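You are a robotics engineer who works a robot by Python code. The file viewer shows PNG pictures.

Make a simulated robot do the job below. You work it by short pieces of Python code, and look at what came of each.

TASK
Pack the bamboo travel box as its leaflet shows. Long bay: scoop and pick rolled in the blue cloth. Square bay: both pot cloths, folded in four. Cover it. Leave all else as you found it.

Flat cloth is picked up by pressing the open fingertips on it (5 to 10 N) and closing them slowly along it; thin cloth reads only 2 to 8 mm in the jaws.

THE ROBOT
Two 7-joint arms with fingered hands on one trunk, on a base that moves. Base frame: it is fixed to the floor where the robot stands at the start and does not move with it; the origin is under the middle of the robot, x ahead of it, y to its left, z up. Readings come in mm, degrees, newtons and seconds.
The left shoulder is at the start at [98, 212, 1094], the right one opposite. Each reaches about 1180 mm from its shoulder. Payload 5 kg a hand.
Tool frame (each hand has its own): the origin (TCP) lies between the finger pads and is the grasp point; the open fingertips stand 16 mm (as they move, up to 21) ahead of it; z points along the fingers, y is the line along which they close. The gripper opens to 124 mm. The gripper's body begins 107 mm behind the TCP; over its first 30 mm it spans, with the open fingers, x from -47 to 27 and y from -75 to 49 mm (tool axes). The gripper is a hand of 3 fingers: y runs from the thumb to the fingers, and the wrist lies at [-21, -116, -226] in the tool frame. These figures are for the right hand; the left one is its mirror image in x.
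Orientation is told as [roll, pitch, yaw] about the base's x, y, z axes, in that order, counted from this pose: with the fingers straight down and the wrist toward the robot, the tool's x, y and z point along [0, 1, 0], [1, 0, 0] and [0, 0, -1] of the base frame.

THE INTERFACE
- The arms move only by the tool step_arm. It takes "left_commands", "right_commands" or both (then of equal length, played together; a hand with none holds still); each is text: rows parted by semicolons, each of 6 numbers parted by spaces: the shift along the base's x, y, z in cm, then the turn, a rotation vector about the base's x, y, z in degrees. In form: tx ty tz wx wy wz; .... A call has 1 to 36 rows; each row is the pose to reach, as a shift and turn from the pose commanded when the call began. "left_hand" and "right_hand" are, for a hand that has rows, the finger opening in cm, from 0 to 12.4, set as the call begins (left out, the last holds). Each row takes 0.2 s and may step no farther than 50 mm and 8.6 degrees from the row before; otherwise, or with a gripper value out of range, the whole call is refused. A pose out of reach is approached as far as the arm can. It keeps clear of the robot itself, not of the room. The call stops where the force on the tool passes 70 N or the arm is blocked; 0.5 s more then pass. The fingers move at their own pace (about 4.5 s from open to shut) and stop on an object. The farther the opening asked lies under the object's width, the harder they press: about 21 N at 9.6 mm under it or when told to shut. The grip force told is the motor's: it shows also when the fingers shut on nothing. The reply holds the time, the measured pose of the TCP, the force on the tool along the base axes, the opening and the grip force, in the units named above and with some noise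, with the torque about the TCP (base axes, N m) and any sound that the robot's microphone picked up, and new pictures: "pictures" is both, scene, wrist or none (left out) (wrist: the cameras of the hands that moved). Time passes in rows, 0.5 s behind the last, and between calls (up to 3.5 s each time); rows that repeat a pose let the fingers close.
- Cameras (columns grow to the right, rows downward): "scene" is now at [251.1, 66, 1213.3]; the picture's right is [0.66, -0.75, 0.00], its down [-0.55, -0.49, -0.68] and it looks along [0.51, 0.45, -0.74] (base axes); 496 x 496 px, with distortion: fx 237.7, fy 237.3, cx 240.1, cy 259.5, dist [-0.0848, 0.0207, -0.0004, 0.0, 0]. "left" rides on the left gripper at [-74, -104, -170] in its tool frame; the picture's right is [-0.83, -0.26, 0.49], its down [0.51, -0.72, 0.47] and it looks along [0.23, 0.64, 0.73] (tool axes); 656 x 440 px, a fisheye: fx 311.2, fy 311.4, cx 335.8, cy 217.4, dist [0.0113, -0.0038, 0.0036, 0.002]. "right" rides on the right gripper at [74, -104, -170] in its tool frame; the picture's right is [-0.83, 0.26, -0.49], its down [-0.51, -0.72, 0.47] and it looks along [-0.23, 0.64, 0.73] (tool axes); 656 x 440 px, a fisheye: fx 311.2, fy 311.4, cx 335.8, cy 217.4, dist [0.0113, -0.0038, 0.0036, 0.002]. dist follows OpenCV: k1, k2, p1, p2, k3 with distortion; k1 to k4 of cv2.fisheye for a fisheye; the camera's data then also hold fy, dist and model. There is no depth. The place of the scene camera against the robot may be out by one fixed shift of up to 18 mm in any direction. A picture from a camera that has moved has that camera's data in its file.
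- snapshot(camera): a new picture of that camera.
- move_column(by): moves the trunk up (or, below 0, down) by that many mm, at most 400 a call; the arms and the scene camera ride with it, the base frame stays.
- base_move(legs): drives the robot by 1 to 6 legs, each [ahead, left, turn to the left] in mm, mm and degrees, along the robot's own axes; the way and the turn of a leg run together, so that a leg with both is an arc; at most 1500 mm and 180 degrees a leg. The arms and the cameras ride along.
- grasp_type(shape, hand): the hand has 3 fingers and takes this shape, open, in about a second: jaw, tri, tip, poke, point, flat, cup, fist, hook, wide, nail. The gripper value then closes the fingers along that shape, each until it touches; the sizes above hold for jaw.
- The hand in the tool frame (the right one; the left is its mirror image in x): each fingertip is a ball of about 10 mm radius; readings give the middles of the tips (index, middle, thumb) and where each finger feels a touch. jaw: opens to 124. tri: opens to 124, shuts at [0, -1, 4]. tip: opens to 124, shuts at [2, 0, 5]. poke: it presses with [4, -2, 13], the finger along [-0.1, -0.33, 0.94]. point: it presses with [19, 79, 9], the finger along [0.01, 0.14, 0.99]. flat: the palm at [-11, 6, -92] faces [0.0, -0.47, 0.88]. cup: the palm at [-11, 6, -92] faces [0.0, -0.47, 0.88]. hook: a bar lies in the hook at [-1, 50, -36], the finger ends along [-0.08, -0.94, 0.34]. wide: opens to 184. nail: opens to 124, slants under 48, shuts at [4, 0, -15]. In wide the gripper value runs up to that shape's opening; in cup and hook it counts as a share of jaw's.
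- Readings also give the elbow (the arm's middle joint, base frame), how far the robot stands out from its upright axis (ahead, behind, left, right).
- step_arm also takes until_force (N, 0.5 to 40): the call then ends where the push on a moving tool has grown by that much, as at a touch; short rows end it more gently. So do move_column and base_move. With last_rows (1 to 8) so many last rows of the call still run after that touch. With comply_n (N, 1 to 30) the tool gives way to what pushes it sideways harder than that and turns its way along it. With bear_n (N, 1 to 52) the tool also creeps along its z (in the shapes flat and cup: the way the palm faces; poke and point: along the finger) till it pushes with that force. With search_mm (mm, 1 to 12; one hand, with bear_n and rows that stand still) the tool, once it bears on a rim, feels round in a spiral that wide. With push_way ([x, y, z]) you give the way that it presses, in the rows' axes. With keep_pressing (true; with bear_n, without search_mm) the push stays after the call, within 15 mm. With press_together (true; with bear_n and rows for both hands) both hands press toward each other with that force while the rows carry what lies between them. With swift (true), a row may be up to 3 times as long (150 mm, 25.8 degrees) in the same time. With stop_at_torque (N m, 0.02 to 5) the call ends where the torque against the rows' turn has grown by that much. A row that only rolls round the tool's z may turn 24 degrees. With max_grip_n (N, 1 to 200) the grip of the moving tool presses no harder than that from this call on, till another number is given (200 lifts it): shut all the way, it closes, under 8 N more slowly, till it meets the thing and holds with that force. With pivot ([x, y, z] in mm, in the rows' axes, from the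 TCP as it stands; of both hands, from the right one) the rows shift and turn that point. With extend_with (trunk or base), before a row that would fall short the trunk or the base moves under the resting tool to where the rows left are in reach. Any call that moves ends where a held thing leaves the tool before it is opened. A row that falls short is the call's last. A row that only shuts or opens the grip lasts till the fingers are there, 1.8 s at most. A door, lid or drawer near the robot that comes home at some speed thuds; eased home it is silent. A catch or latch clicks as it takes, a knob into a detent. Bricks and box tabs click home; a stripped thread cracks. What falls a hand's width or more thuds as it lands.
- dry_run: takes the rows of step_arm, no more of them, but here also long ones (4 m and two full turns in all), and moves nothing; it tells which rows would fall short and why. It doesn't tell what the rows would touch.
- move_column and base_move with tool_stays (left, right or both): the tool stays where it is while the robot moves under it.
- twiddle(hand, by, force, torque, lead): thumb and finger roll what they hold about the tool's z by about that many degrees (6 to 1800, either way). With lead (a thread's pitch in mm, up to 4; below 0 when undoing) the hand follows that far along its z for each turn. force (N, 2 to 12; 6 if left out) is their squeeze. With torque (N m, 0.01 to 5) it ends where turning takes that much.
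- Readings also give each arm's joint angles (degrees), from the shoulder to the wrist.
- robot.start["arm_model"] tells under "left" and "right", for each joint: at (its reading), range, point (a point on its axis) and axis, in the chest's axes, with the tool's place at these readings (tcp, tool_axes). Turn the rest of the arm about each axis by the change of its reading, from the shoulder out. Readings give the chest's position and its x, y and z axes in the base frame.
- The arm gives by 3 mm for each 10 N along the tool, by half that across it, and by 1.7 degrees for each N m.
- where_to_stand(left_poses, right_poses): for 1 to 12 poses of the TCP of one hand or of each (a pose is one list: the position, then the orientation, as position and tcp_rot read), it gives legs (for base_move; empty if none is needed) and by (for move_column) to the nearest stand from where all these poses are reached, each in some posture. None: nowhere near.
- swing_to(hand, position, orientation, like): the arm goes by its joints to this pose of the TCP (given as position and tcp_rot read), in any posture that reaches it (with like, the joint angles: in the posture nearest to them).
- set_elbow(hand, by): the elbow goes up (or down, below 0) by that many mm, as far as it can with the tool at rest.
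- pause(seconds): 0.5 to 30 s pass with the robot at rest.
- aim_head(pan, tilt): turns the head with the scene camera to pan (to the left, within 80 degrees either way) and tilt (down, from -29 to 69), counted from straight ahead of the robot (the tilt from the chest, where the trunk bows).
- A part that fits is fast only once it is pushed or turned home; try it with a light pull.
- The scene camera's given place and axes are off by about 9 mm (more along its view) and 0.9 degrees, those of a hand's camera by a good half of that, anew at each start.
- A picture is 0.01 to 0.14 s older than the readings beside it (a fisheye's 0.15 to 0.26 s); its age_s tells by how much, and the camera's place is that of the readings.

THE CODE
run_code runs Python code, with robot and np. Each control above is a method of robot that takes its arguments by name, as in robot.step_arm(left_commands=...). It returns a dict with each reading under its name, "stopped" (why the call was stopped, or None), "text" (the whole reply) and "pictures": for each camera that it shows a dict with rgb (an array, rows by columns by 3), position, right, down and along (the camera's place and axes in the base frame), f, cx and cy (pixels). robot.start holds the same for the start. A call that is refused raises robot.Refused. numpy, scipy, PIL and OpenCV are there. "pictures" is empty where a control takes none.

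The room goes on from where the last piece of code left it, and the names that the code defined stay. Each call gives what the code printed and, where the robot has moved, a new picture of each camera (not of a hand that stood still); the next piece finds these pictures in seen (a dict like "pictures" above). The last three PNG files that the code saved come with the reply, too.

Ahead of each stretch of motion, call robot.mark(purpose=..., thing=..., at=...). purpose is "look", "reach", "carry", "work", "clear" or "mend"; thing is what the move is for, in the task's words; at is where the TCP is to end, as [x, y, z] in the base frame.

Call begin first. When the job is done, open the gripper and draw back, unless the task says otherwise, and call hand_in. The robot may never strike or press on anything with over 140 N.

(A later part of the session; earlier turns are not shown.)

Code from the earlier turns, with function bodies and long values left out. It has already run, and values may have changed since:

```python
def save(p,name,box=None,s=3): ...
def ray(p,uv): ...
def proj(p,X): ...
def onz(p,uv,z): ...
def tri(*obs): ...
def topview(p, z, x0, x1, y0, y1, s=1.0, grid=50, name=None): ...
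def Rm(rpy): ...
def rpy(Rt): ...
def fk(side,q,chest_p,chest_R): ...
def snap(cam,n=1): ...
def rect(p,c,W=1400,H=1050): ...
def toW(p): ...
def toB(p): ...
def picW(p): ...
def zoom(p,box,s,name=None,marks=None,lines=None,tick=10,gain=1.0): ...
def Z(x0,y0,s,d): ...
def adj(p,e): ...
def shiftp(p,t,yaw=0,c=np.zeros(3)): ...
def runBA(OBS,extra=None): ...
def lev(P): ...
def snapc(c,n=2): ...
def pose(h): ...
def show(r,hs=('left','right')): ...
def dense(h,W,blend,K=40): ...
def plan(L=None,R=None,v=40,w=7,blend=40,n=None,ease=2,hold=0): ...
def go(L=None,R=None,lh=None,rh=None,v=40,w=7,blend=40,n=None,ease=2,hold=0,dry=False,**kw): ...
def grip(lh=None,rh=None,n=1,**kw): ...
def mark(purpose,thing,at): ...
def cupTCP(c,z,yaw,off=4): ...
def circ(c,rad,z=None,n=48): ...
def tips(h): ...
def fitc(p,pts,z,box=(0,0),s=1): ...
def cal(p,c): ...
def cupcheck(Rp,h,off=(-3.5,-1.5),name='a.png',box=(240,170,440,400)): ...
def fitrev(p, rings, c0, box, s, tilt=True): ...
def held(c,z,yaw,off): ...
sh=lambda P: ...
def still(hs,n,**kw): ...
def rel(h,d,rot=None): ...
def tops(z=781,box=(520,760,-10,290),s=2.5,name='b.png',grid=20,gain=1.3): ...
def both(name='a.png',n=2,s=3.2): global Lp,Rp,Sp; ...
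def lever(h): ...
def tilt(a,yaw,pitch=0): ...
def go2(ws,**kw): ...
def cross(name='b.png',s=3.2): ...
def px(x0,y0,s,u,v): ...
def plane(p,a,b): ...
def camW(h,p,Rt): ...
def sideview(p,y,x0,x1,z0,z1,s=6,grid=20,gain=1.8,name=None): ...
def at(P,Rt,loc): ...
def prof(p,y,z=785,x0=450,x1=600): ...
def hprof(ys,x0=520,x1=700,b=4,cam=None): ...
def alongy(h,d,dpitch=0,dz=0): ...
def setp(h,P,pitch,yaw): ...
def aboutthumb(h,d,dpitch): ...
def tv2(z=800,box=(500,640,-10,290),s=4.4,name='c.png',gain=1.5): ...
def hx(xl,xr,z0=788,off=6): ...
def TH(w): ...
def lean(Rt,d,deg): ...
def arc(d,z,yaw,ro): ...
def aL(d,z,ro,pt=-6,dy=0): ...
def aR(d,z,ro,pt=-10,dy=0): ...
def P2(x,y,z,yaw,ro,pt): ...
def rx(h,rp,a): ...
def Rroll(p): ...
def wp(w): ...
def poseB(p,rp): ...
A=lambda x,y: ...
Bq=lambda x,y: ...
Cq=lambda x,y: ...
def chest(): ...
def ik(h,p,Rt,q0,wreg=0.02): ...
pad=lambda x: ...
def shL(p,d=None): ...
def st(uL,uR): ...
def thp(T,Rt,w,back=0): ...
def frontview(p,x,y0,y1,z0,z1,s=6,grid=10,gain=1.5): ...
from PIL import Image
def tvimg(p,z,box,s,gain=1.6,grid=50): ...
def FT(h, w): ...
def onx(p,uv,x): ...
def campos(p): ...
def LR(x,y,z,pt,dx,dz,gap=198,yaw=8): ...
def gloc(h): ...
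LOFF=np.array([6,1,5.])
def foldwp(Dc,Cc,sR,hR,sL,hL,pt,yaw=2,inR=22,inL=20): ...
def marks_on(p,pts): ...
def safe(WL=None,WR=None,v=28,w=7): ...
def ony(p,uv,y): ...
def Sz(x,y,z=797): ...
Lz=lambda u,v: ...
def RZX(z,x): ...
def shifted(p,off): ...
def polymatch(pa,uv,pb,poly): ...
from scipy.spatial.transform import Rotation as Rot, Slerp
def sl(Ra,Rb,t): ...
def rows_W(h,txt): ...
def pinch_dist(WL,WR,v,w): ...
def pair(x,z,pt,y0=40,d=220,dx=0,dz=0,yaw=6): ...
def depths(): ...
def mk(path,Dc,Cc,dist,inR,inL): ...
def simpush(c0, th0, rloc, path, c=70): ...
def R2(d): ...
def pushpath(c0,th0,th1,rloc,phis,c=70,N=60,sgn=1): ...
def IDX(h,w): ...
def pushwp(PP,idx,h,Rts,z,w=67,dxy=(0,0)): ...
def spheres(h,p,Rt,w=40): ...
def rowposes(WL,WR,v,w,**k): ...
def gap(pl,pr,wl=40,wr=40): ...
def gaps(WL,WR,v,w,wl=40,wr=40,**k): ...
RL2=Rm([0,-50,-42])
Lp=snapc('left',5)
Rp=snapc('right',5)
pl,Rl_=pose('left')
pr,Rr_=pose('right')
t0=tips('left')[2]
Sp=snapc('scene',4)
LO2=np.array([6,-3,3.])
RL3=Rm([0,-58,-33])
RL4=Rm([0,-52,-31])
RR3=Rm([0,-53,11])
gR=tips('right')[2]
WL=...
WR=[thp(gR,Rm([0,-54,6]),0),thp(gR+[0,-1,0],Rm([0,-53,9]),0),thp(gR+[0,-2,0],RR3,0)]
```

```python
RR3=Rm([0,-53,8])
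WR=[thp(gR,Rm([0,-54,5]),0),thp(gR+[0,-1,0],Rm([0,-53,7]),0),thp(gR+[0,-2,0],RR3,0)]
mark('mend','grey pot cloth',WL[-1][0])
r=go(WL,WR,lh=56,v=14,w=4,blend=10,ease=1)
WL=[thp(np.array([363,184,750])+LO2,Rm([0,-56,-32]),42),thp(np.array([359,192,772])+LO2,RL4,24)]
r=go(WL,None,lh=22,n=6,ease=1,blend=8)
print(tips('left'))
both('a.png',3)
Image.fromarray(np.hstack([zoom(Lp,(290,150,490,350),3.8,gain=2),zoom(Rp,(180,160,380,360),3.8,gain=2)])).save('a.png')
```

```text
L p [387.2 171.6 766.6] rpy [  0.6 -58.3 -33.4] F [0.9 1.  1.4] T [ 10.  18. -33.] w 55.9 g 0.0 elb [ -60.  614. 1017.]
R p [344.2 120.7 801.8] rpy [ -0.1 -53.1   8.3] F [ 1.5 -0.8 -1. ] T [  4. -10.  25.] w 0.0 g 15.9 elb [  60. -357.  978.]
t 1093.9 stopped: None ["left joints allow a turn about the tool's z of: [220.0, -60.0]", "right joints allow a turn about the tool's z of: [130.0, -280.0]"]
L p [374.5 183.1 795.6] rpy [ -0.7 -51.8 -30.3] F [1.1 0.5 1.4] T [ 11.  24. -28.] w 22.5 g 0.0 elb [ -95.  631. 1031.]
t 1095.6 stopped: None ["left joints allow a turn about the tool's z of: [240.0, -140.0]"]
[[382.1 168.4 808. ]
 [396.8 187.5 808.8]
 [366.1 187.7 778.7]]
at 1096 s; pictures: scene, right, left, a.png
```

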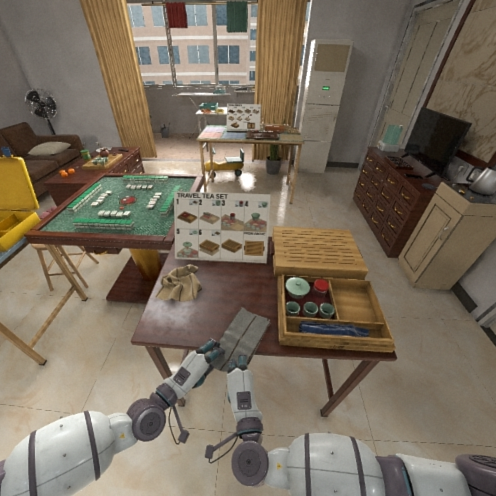

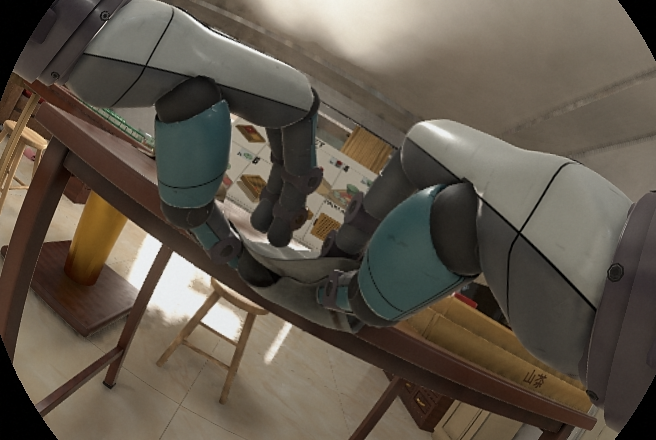

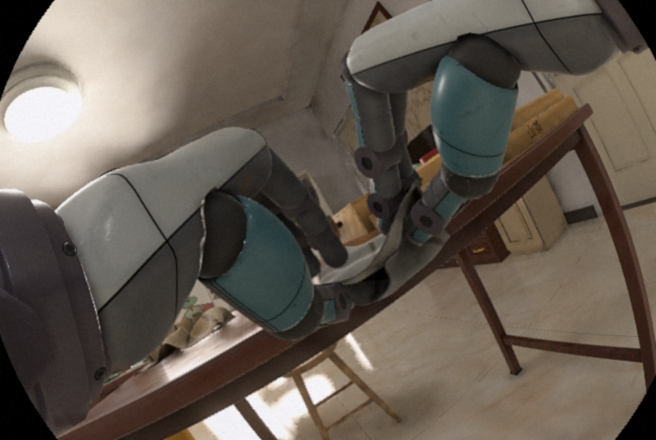

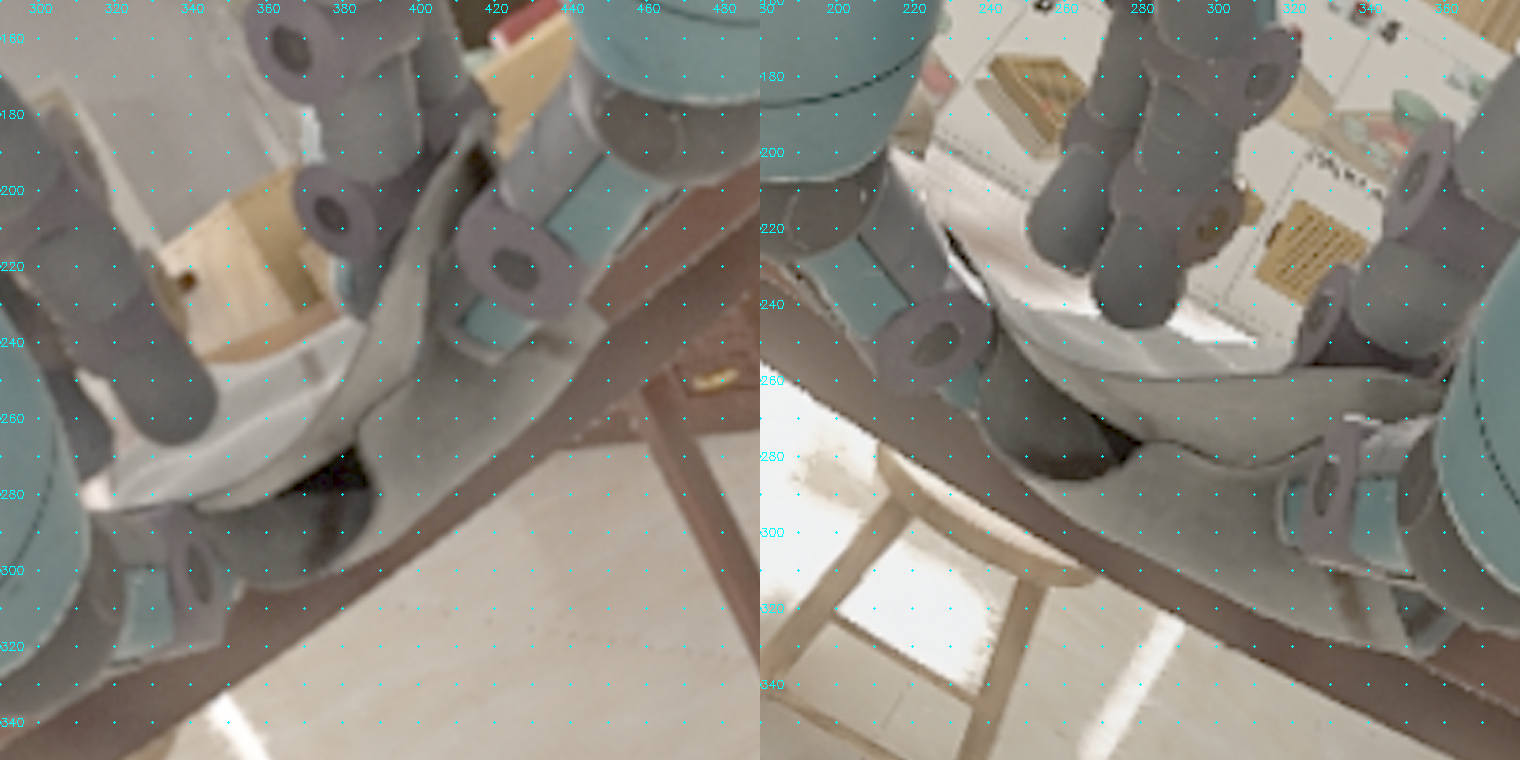

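```python
WL=[thp([361,192,783],RL4,12),thp([357,195,788],RL4,2)]
mark('mend','grey pot cloth',WL[-1][0]+[3,12,0])
r=go(WL,None,lh=0,n=6,ease=1,blend=4,hold=3,max_grip_n=2)
both('a.png',3)
Image.fromarray(np.hstack([zoom(Lp,(290,150,490,350),3.8,gain=2),zoom(Rp,(180,160,380,360),3.8,gain=2)])).save('a.png')
Image.fromarray(tvimg(Sp,800,(300,620,-20,280),3)).save('b.png')
print(tips('left'))
```

```text
L p [360.7 192.9 799.6] rpy [  0.4 -51.9 -31.2] F [1.2 0.3 1.2] T [ 11.  23. -25.] w 0.0 g 1.6 elb [-102.  641. 1041.]
t 1097.9 stopped: None ["left joints allow a turn about the tool's z of: [240.0, -150.0]"]
[[363.2 180.8 799.7]
 [374.4 203.8 798.8]
 [357.4 194.8 785.3]]
at 1098 s; pictures: scene, left, a.png, b.png
```

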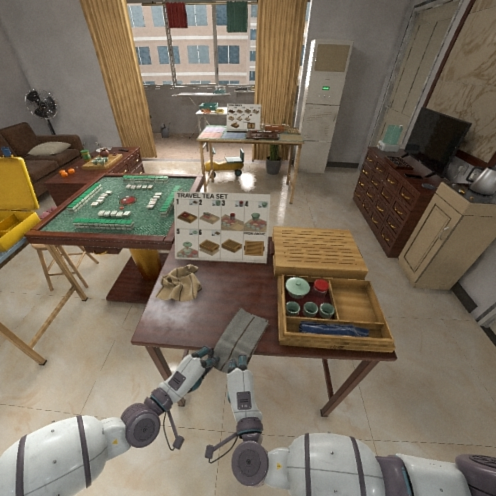

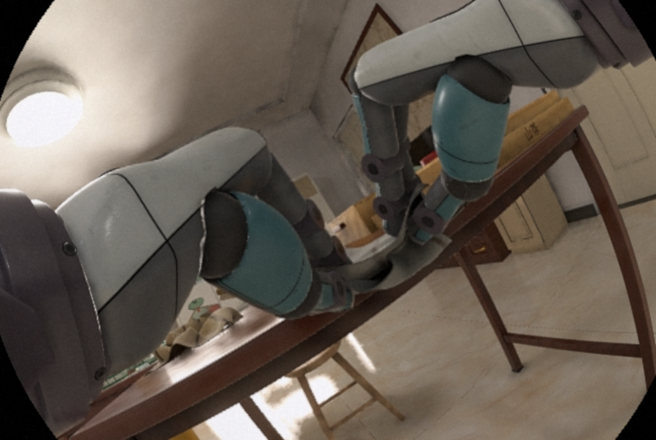

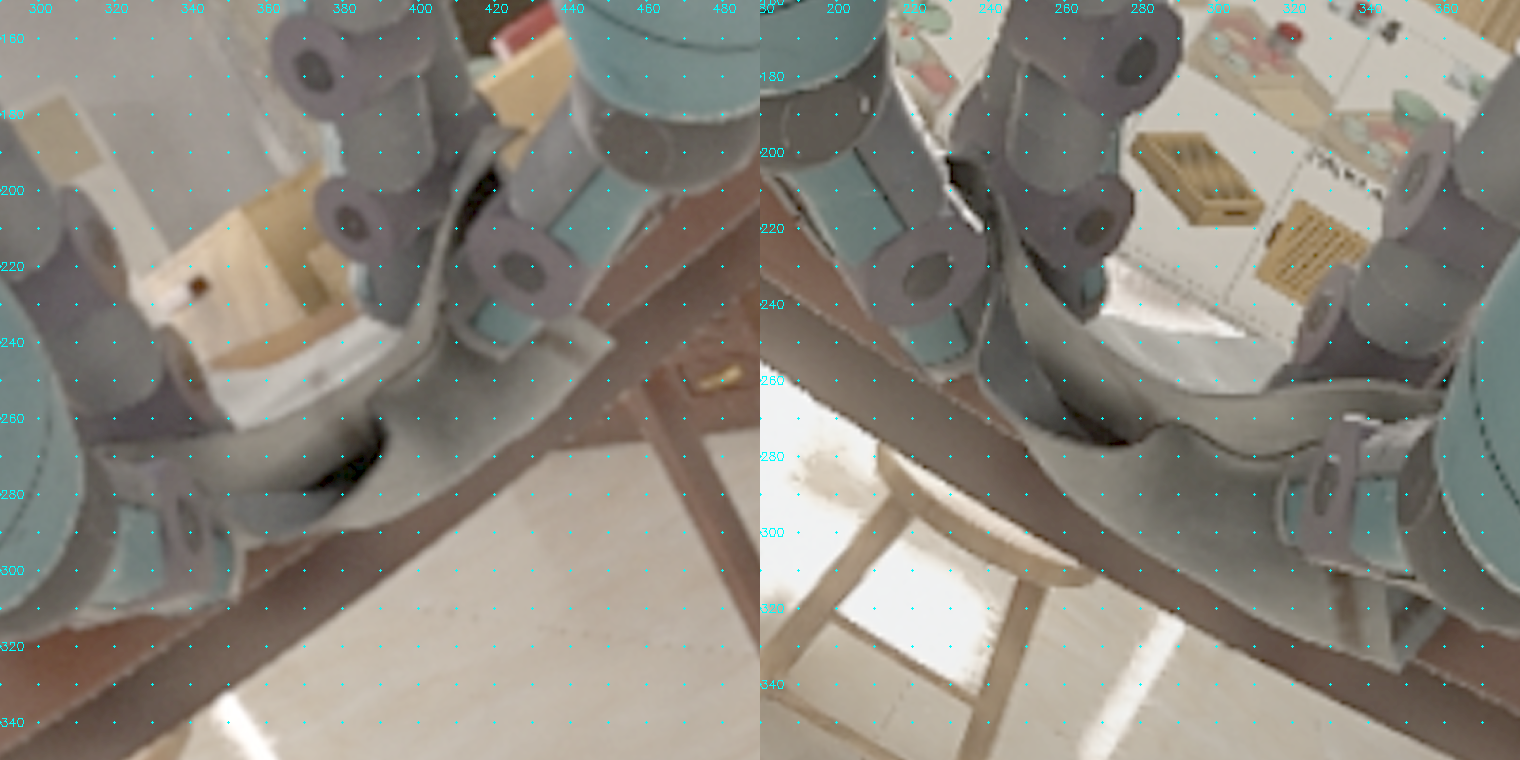

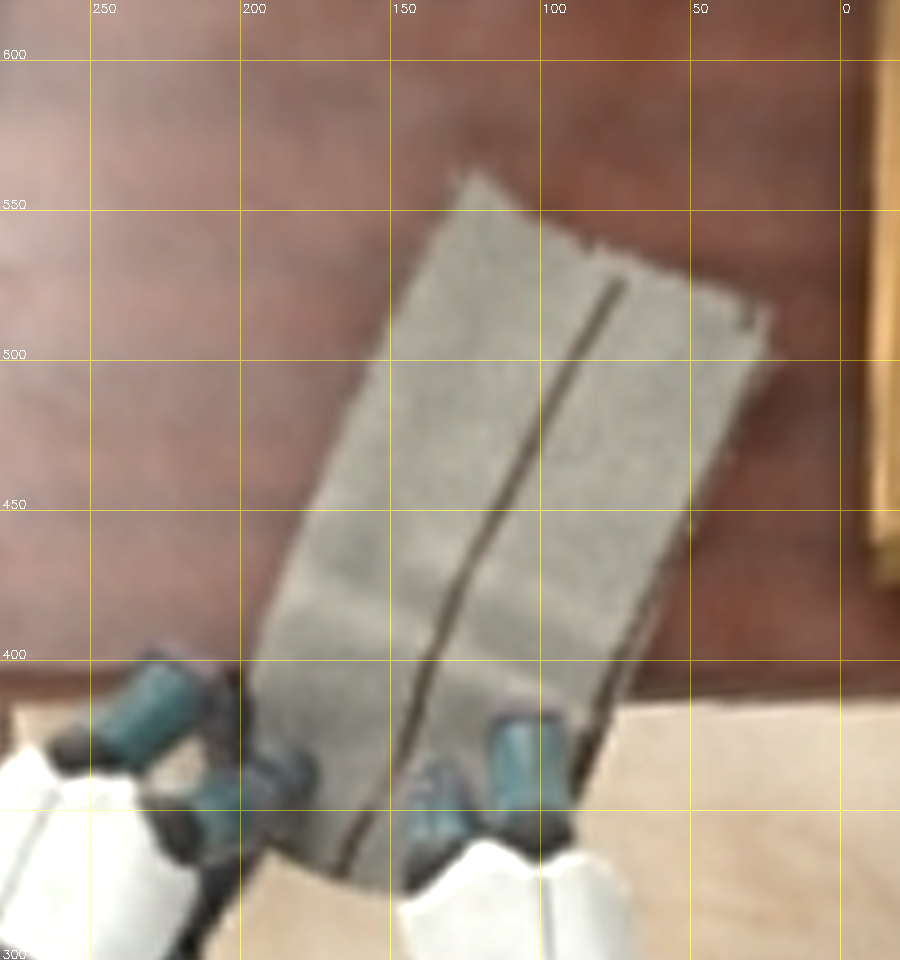

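```python
print(st((451,240),(348,335)), st((432,239),(331,311)), st((390,262),(290,271)), st((405,252),(316,279)))
Lp=snapc('left',5); Rp=snapc('right',5)
Image.fromarray(np.hstack([zoom(Lp,(370,170,470,300),7,gain=2.2),zoom(Rp,(270,225,380,355),7,gain=2.2)])).save('a.png')
print(tips('right'))
```

```text
(array([358.7,  88. , 763.6]), array([0.4, 0.4])) (array([342.6, 113.1, 777. ]), array([0.3, 0.3])) (array([341.6, 151.7, 784.4]), array([2.8, 2.8])) (array([351.4, 133. , 784.9]), array([5.2, 5.2]))
[[350.1 130.3 802.1]
 [350.2 105.6 802.3]
 [340.7 119.7 790.4]]
at 1098 s; pictures: a.png
```

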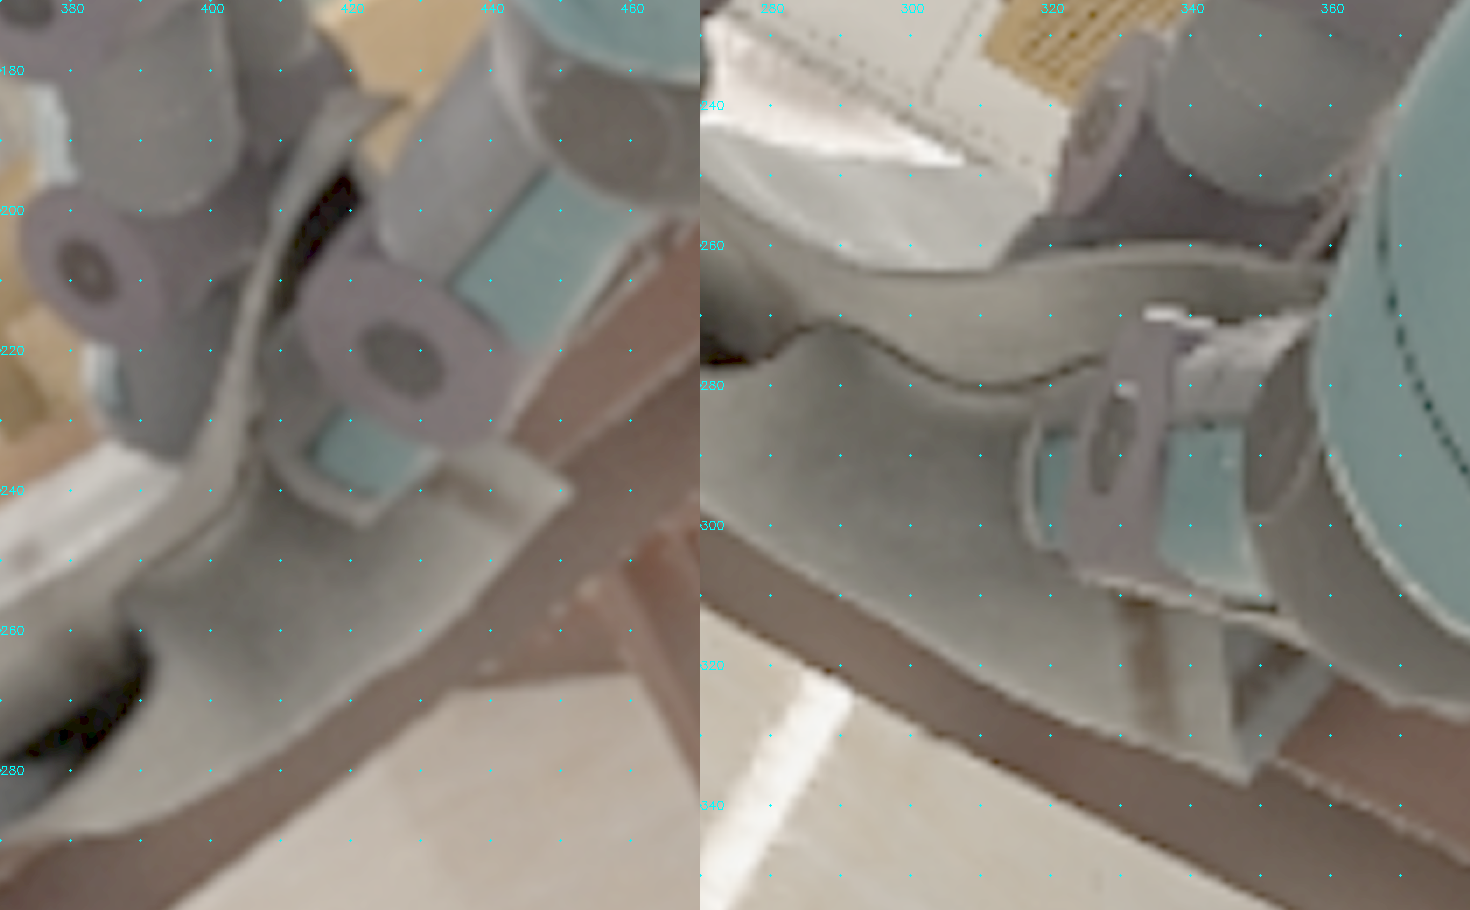

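```python
def pinchpt(h):
    t=tips(h); return (t[:2].mean(0)+t[2])/2
def setpair(LO):
    global PAIR
    a=pinchpt('right'); b=pinchpt('left')-LO; c=(a+b)/2; u=b-a
    yaw=np.degrees(np.arctan2(-u[0],u[1])); roll=np.degrees(np.arcsin(u[2]/np.linalg.norm(u)))
    G=Rot.from_euler('ZX',[yaw,roll],degrees=True).as_matrix()
    PAIR=dict(LO=LO,d=np.linalg.norm(u),left=(G.T@(pose('left')[0]-LO-c),G.T@pose('left')[1]),right=(G.T@(pose('right')[0]-c),G.T@pose('right')[1]))
    print('centre',c.round(1),'yaw',round(yaw,1),'roll',round(roll,1),'d',round(PAIR['d'],1)); return c,yaw
def pp(c,yaw,dp,roll=0,spread=0):
    G=Rot.from_euler('ZXY',[yaw,roll,dp],degrees=True).as_matrix(); c=np.array(c,float)
    return (c+G@(PAIR['left'][0]+[0,spread/2,0])+PAIR['LO'],G@PAIR['left'][1]),(c+G@(PAIR['right'][0]-[0,spread/2,0]),G@PAIR['right'][1])
def pps(lst):
    o=[pp(*a) for a in lst]; return [a for a,b in o],[b for a,b in o]
c,yw=setpair(LO2)
print(rpy(pp(c,yw,25)[1][1]),rpy(pp(c,yw,25)[0][1]))
WL,WR=pps([([340,140,803],1,3),([333,121,815],9,9),([326,108,835],15,18),([322,104,853],16,26)])
print(gaps(WL,WR,12,4,0,0),safe(WL,WR,12,4))
```

```text
centre [351.3 157.7 792.8] yaw -8.6 roll -5.1 d 79.0
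[ 13.3 -29.5  -1.8] [ -5.3 -26.8 -28.7]
[(17, 0, 0), (17, 0, 0), (17, 0, 0), (17, 0, 0), (17, 0, 0), (17, 0, 0), (17, 0, 0), (17, 0, 0), (17, 0, 0), (17, 0, 0), (17, 0, 0), (17, 0, 0), (17, 0, 0)] True
at 1098 s; pictures: scene
```

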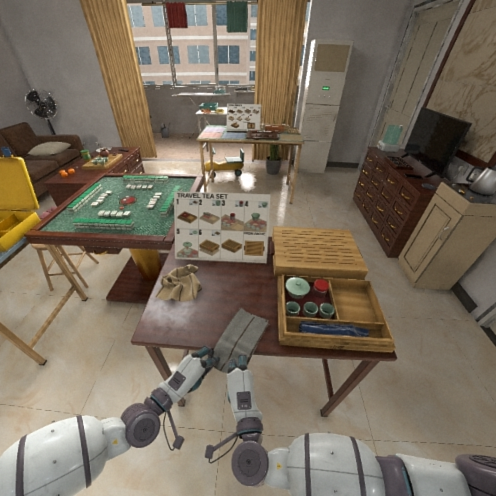

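```python
WL,WR=pps([([345,140,800],0,3),([338,121,812],8,9),([331,108,832],14,18),([327,104,850],15,26)])
mark('work','grey pot cloth',WR[-1][0])
r=go(WL,WR,lh=0,rh=0,v=14,w=5,blend=15,max_grip_n=16)
both('a.png',3)
Image.fromarray(np.hstack([zoom(Lp,(260,150,520,420),2.9,gain=2),zoom(Rp,(150,150,410,420),2.9,gain=2)])).save('a.png')
Image.fromarray(tvimg(Sp,783,(300,620,-20,280),3)).save('b.png')
```

```text
L p [324.1 137.2 860.5] rpy [ -6.  -26.   -4.8] F [0.6 0.5 0.4] T [ -3.  13. -13.] w 0.0 g 15.9 elb [-127.  560.  974.]
R p [338.1  67.7 855.8] rpy [ 13.7 -28.6  21.4] F [ 1.5  0.4 -0.9] T [ 5.  4. 14.] w 0.0 g 15.9 elb [ 108. -490. 1129.]
t 1100.3 stopped: None ["left joints allow a turn about the tool's z of: [310.0, -60.0]", "right joints allow a turn about the tool's z of: [120.0, -290.0]"]
at 1100 s; pictures: scene, right, left, a.png, b.png
```

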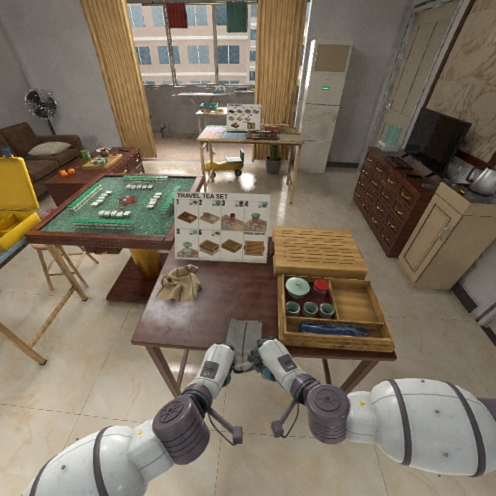

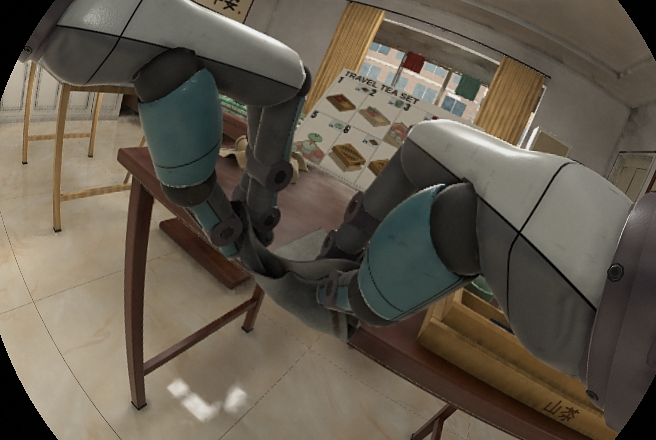

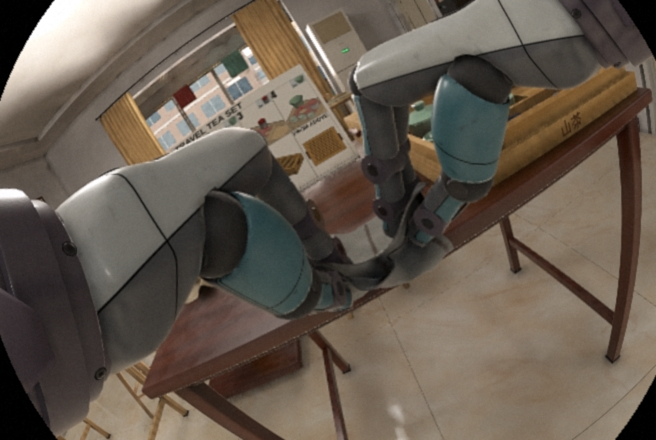

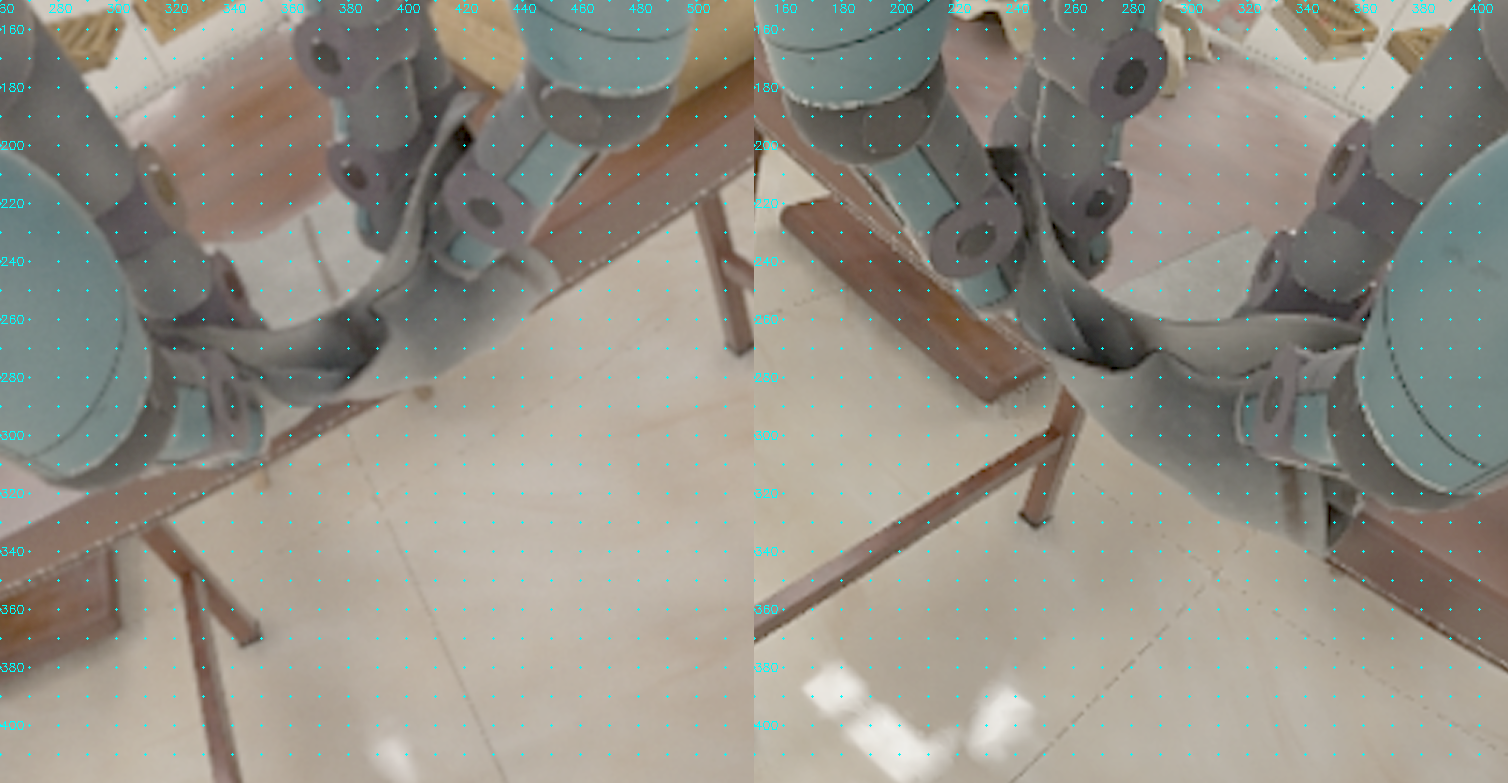

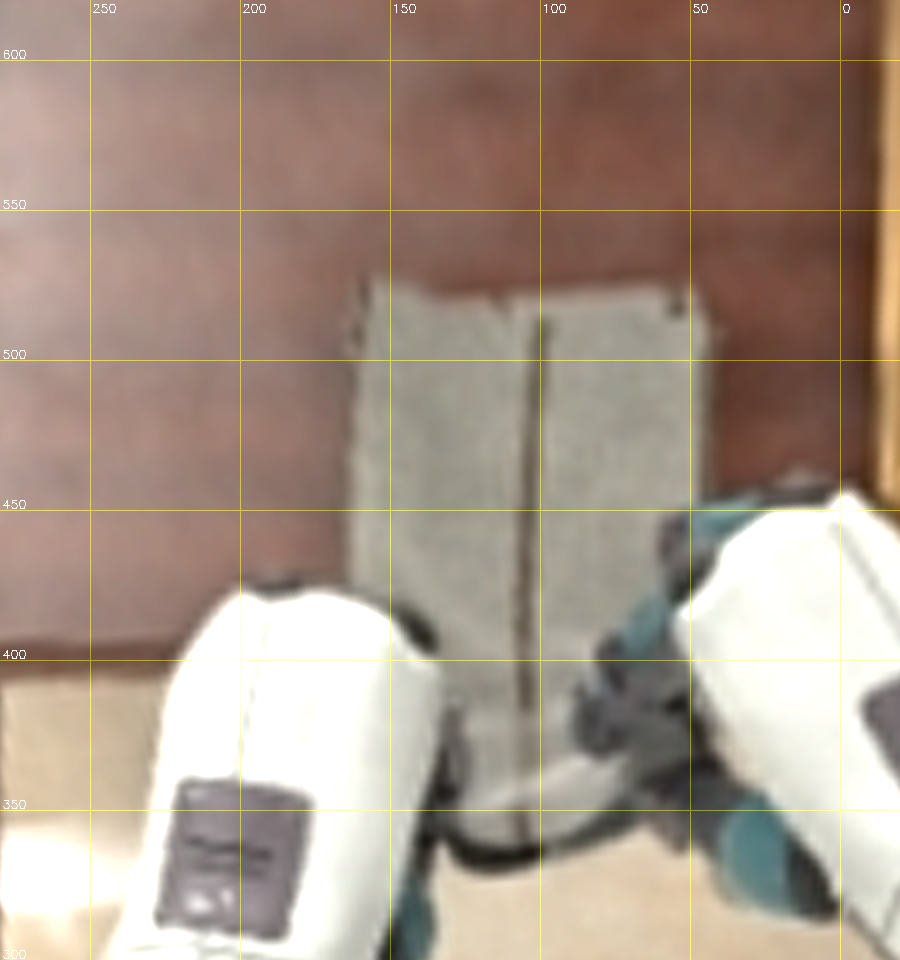

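```python
for a in (([470,106,815],-4,88),([470,106,815],-4,80)):
    pl,pr=pp(*a)
    for h,p_ in (('left',pl),('right',pr)):
        A,ra=spheres(h,p_[0]-(LO2 if h=='left' else 0),p_[1],0); i=(A[:,2]-ra).argmin(); print(h,rpy(p_[1]),'lowest',i,(A[i]-[0,0,ra[i]]).round(),'min y',(A[:,1]-ra).min().round(), A[(A[:,1]-ra).argmin()].round())
W1=pps([([318,104,862],15,29),([313,104,874],14,33),([326,105,888],11,39),([355,105,897],8,47),([392,106,896],4,57)])
W2=pps([([318,104,862],15,29),([355,105,897],8,47),([392,106,896],4,57),([430,106,878],0,69),([456,106,848],-3,80),([470,106,818],-4,88)])
print(safe(*W1,14,5),safe(*W2,20,6))
```

```text
left [-26.6  32.9 -25.4] lowest 10 [487. 153. 792.] min y 119.0 [509. 132. 829.]
right [20.5 33.1  3. ] lowest 10 [476.  54. 793.] min y -78.0 [ 492.  -30. 1051.]
left [-23.4  25.4 -23.8] lowest 10 [488. 153. 794.] min y 119.0 [507. 132. 834.]
right [19.4 25.1  2.5] lowest 10 [478.  54. 794.] min y -76.0 [ 459.  -28. 1053.]
True True
at 1100 s; pictures: scene
```

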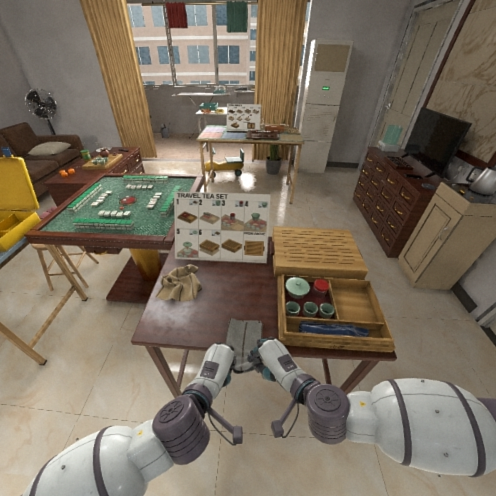

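```python
mark('work','grey pot cloth',W1[1][-1][0])
r=go(*W1,v=16,w=5,blend=12)
both('a.png',3)
Image.fromarray(np.hstack([zoom(Lp,(260,150,520,420),2.9,gain=2),zoom(Rp,(150,150,410,420),2.9,gain=2)])).save('a.png')
Image.fromarray(np.hstack([tvimg(Sp,783,(340,600,-20,240),2),tvimg(shL(Lp),783,(340,600,-20,240),2),tvimg(Rp,783,(340,600,-20,240),2)])).save('b.png')
```

```text
L p [400.4 141.3 905.1] rpy [-15.4   3.5 -13.9] F [ 0.8  0.2 -0.3] T [-8. 10. -7.] w 0.0 g 16.1 elb [  53.  582. 1021.]
R p [398.4  67.5 900.4] rpy [16.9  2.2 10.4] F [ 1.4  0.9 -0.2] T [-12.  20.   6.] w 0.0 g 15.6 elb [ 211. -459. 1206.]
t 1102.7 stopped: None ["left joints allow a turn about the tool's z of: [230.0, -60.0]", "right joints allow a turn about the tool's z of: [100.0, -60.0]"]
at 1103 s; pictures: scene, right, left, a.png, b.png
```

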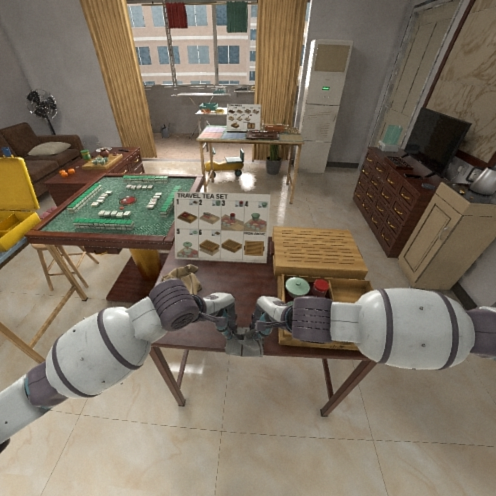

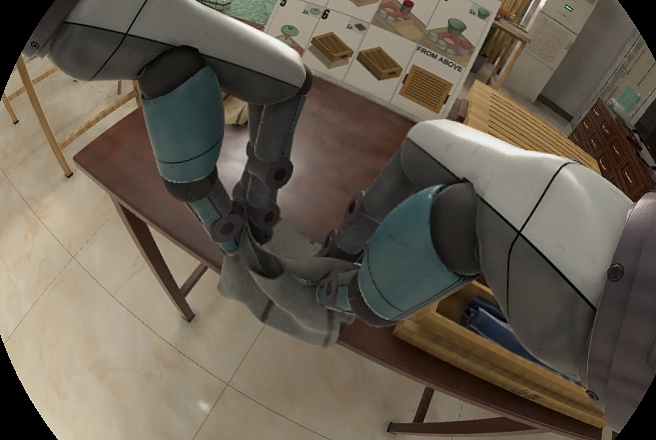

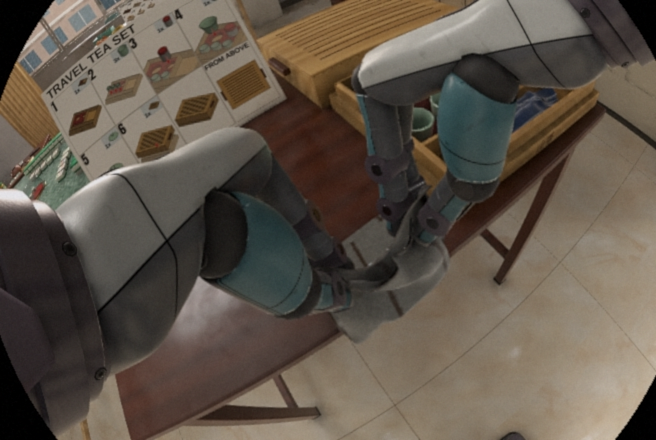

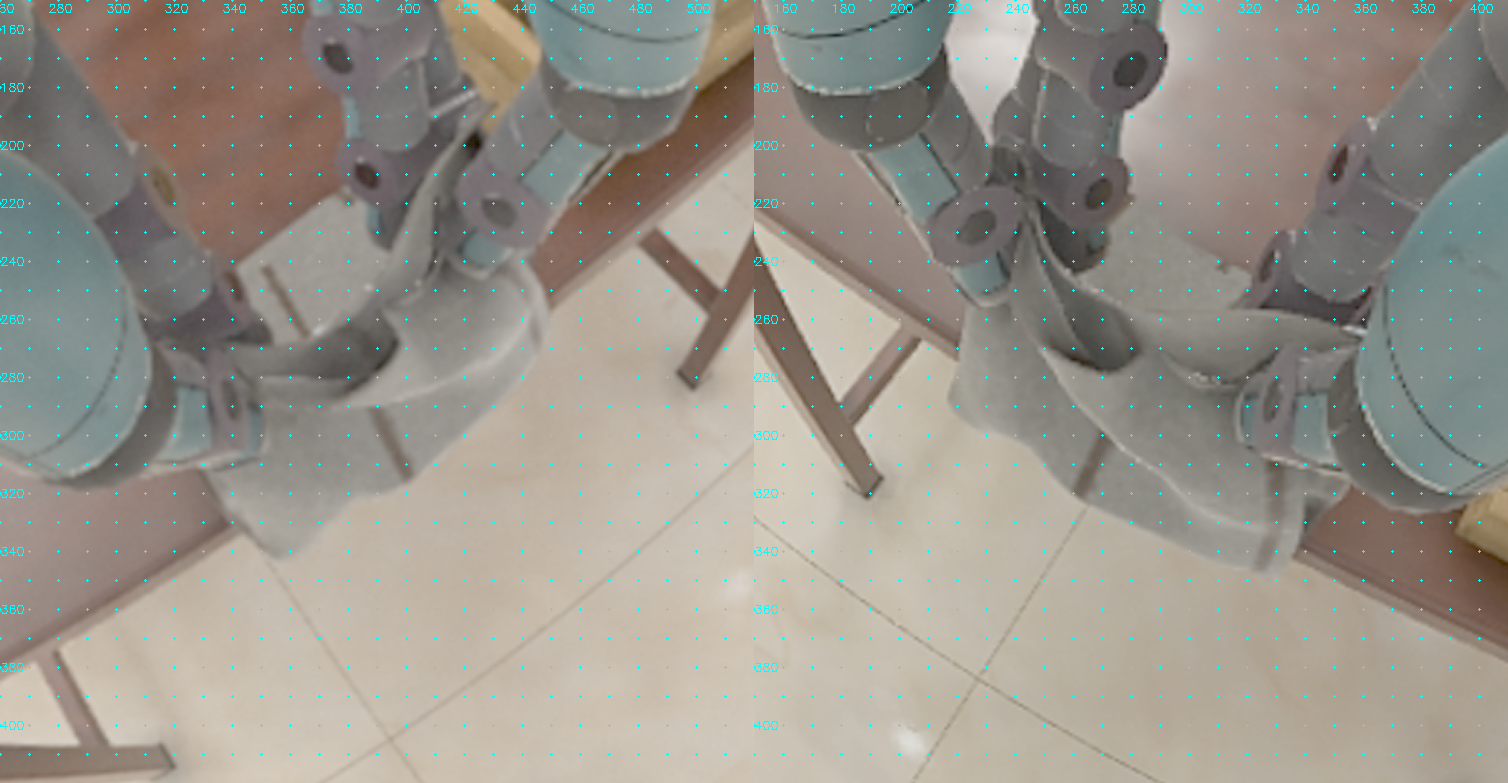

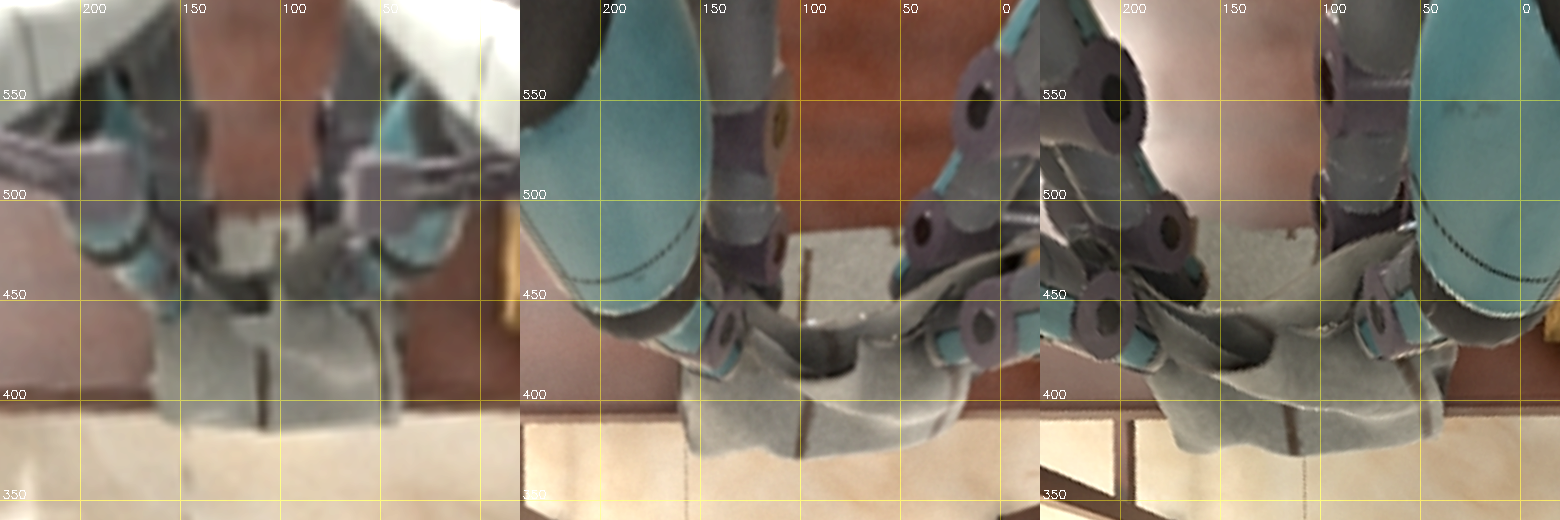

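```python
W2=pps([([424,105,880],2,67),([450,105,850],0,78),([463,105,828],-1,85),([465,105,819],-1,87)])
if safe(*W2,16,5):
    mark('work','grey pot cloth',W2[1][-1][0])
    r=go(*W2,v=16,w=5,blend=12)
    both('a.png',3)
    Image.fromarray(np.hstack([zoom(Lp,(260,150,520,420),2.9,gain=2),zoom(Rp,(150,150,410,420),2.9,gain=2)])).save('a.png')
    Image.fromarray(np.hstack([tvimg(Sp,795,(340,600,-20,240),2),tvimg(shL(Lp),790,(340,600,-20,240),2),tvimg(Rp,790,(340,600,-20,240),2)])).save('b.png')
```

```text
L p [478.6 139.7 824.9] rpy [-26.6  31.9 -22.5] F [ 1.1  0.3 -1.2] T [-19.  20.  -3.] w 0.0 g 16.0 elb [ 162.  499. 1027.]
R p [470.   67.3 820.8] rpy [20.2 32.1  5.7] F [1.1 1.5 0.1] T [-21.  16.  10.] w 0.0 g 17.0 elb [ 272. -385. 1204.]
t 1105.3 stopped: None ["left joints allow a turn about the tool's z of: [110.0, -150.0]", "right joints allow a turn about the tool's z of: [150.0, -160.0]"]
at 1105 s; pictures: scene, right, left, a.png, b.png
```

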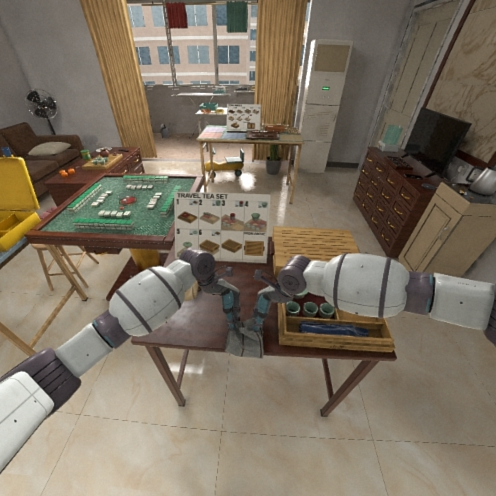

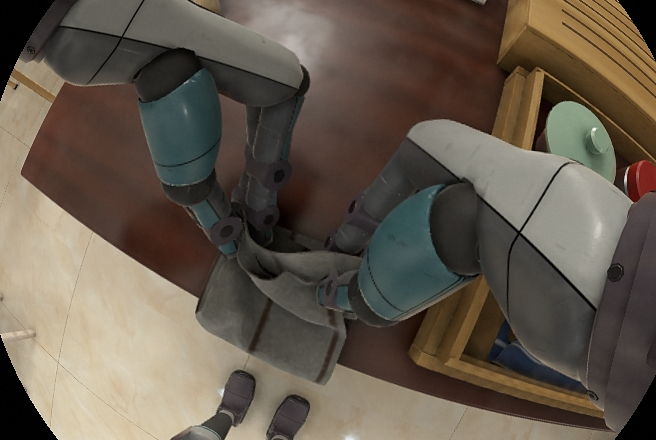

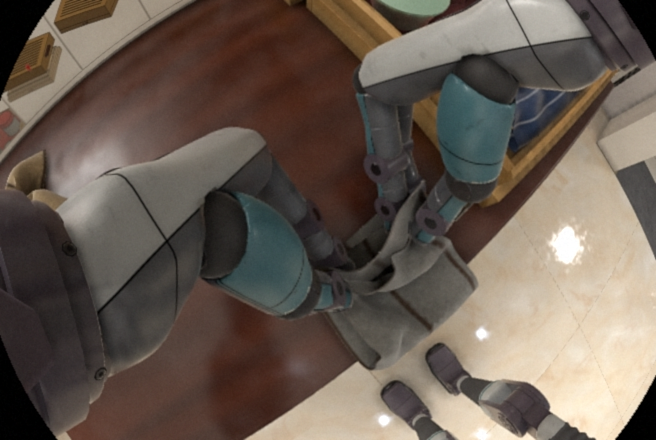

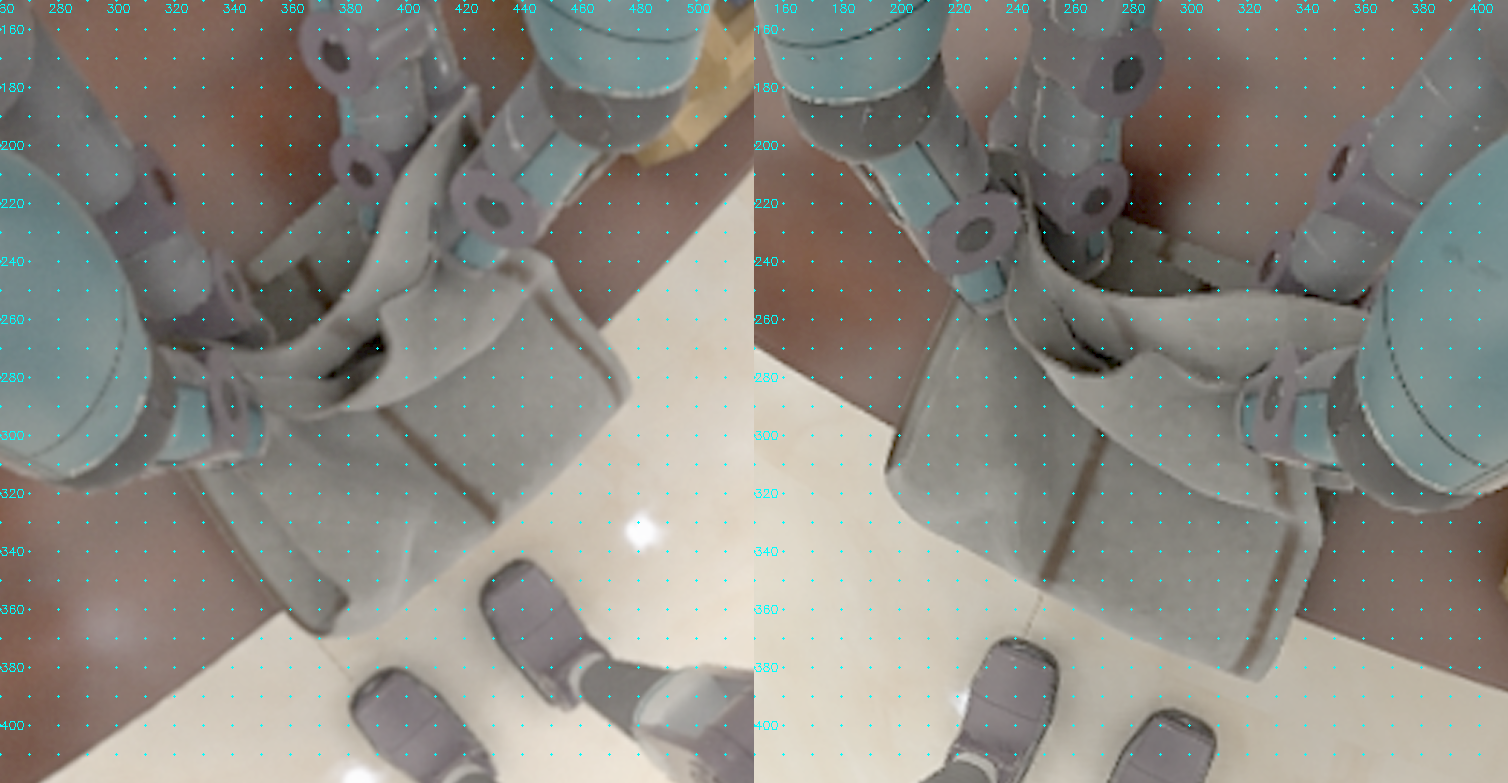

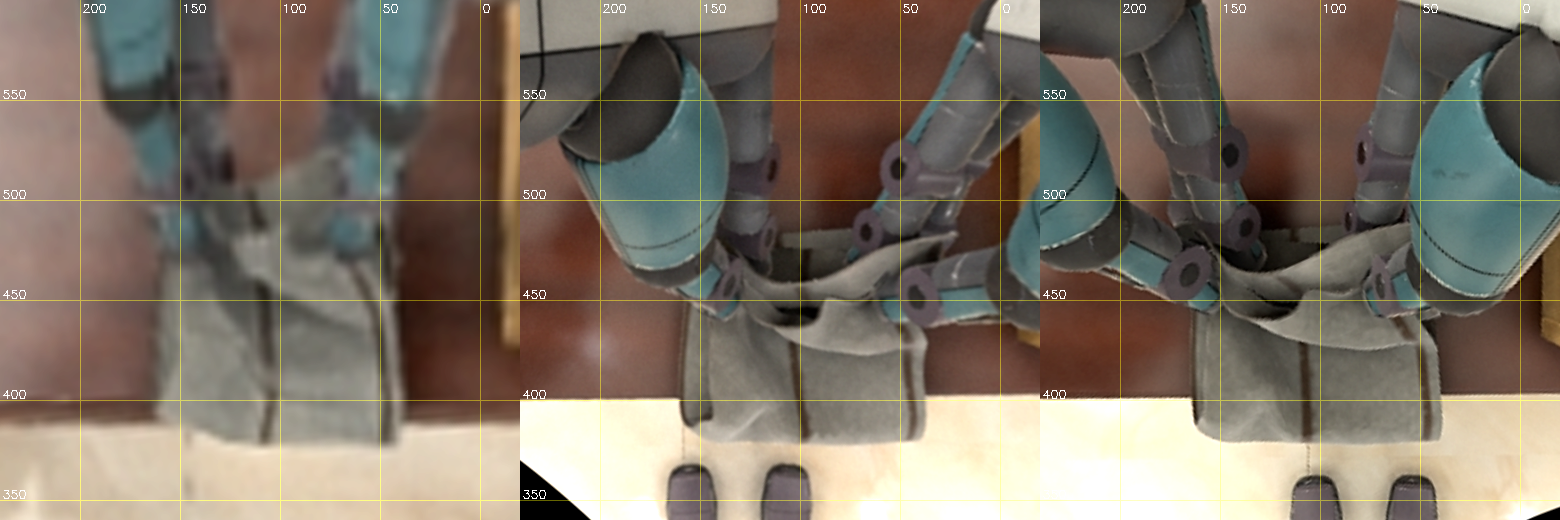

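```python
W3=pps([([467,105,822],-1,87,0,0),([474,105,824],-1,87,0,2),([495,105,826],-1,87,0,6),([518,105,832],-1,85,0,10),([522,105,862],-1,76,0,14),([500,105,885],-1,66,0,14)])
if safe(*W3,14,5):
    mark('clear','grey pot cloth',W3[1][-1][0])
    r=go(*W3,lh=22,rh=22,v=np.array([2.5,5,12,14,20,22]),w=5,blend=8)
    both('a.png',3)
    Image.fromarray(np.hstack([zoom(Lp,(280,200,520,440),3.1,gain=2),zoom(Rp,(150,200,390,440),3.1,gain=2)])).save('a.png')
    Image.fromarray(np.hstack([tvimg(Sp,795,(340,600,-20,240),2),tvimg(shL(Lp),792,(340,600,-20,240),2),tvimg(Rp,792,(340,600,-20,240),2)])).save('b.png')
```

```text
L p [512.4 146.6 893. ] rpy [-18.8  12.  -19.1] F [ 0.9  0.3 -0.7] T [-14.  13.  -6.] w 20.8 g 0.0 elb [ 144.  539. 1040.]
R p [503.6  59.6 888.8] rpy [17.8 11.4  4.7] F [ 1.3  1.  -0.1] T [-15.  21.   3.] w 23.4 g 0.0 elb [ 256. -422. 1231.]
t 1108.6 stopped: None ["left joints allow a turn about the tool's z of: [190.0, -140.0]", "right joints allow a turn about the tool's z of: [120.0, -30.0]"]
at 1109 s; pictures: scene, right, left, a.png, b.png
```

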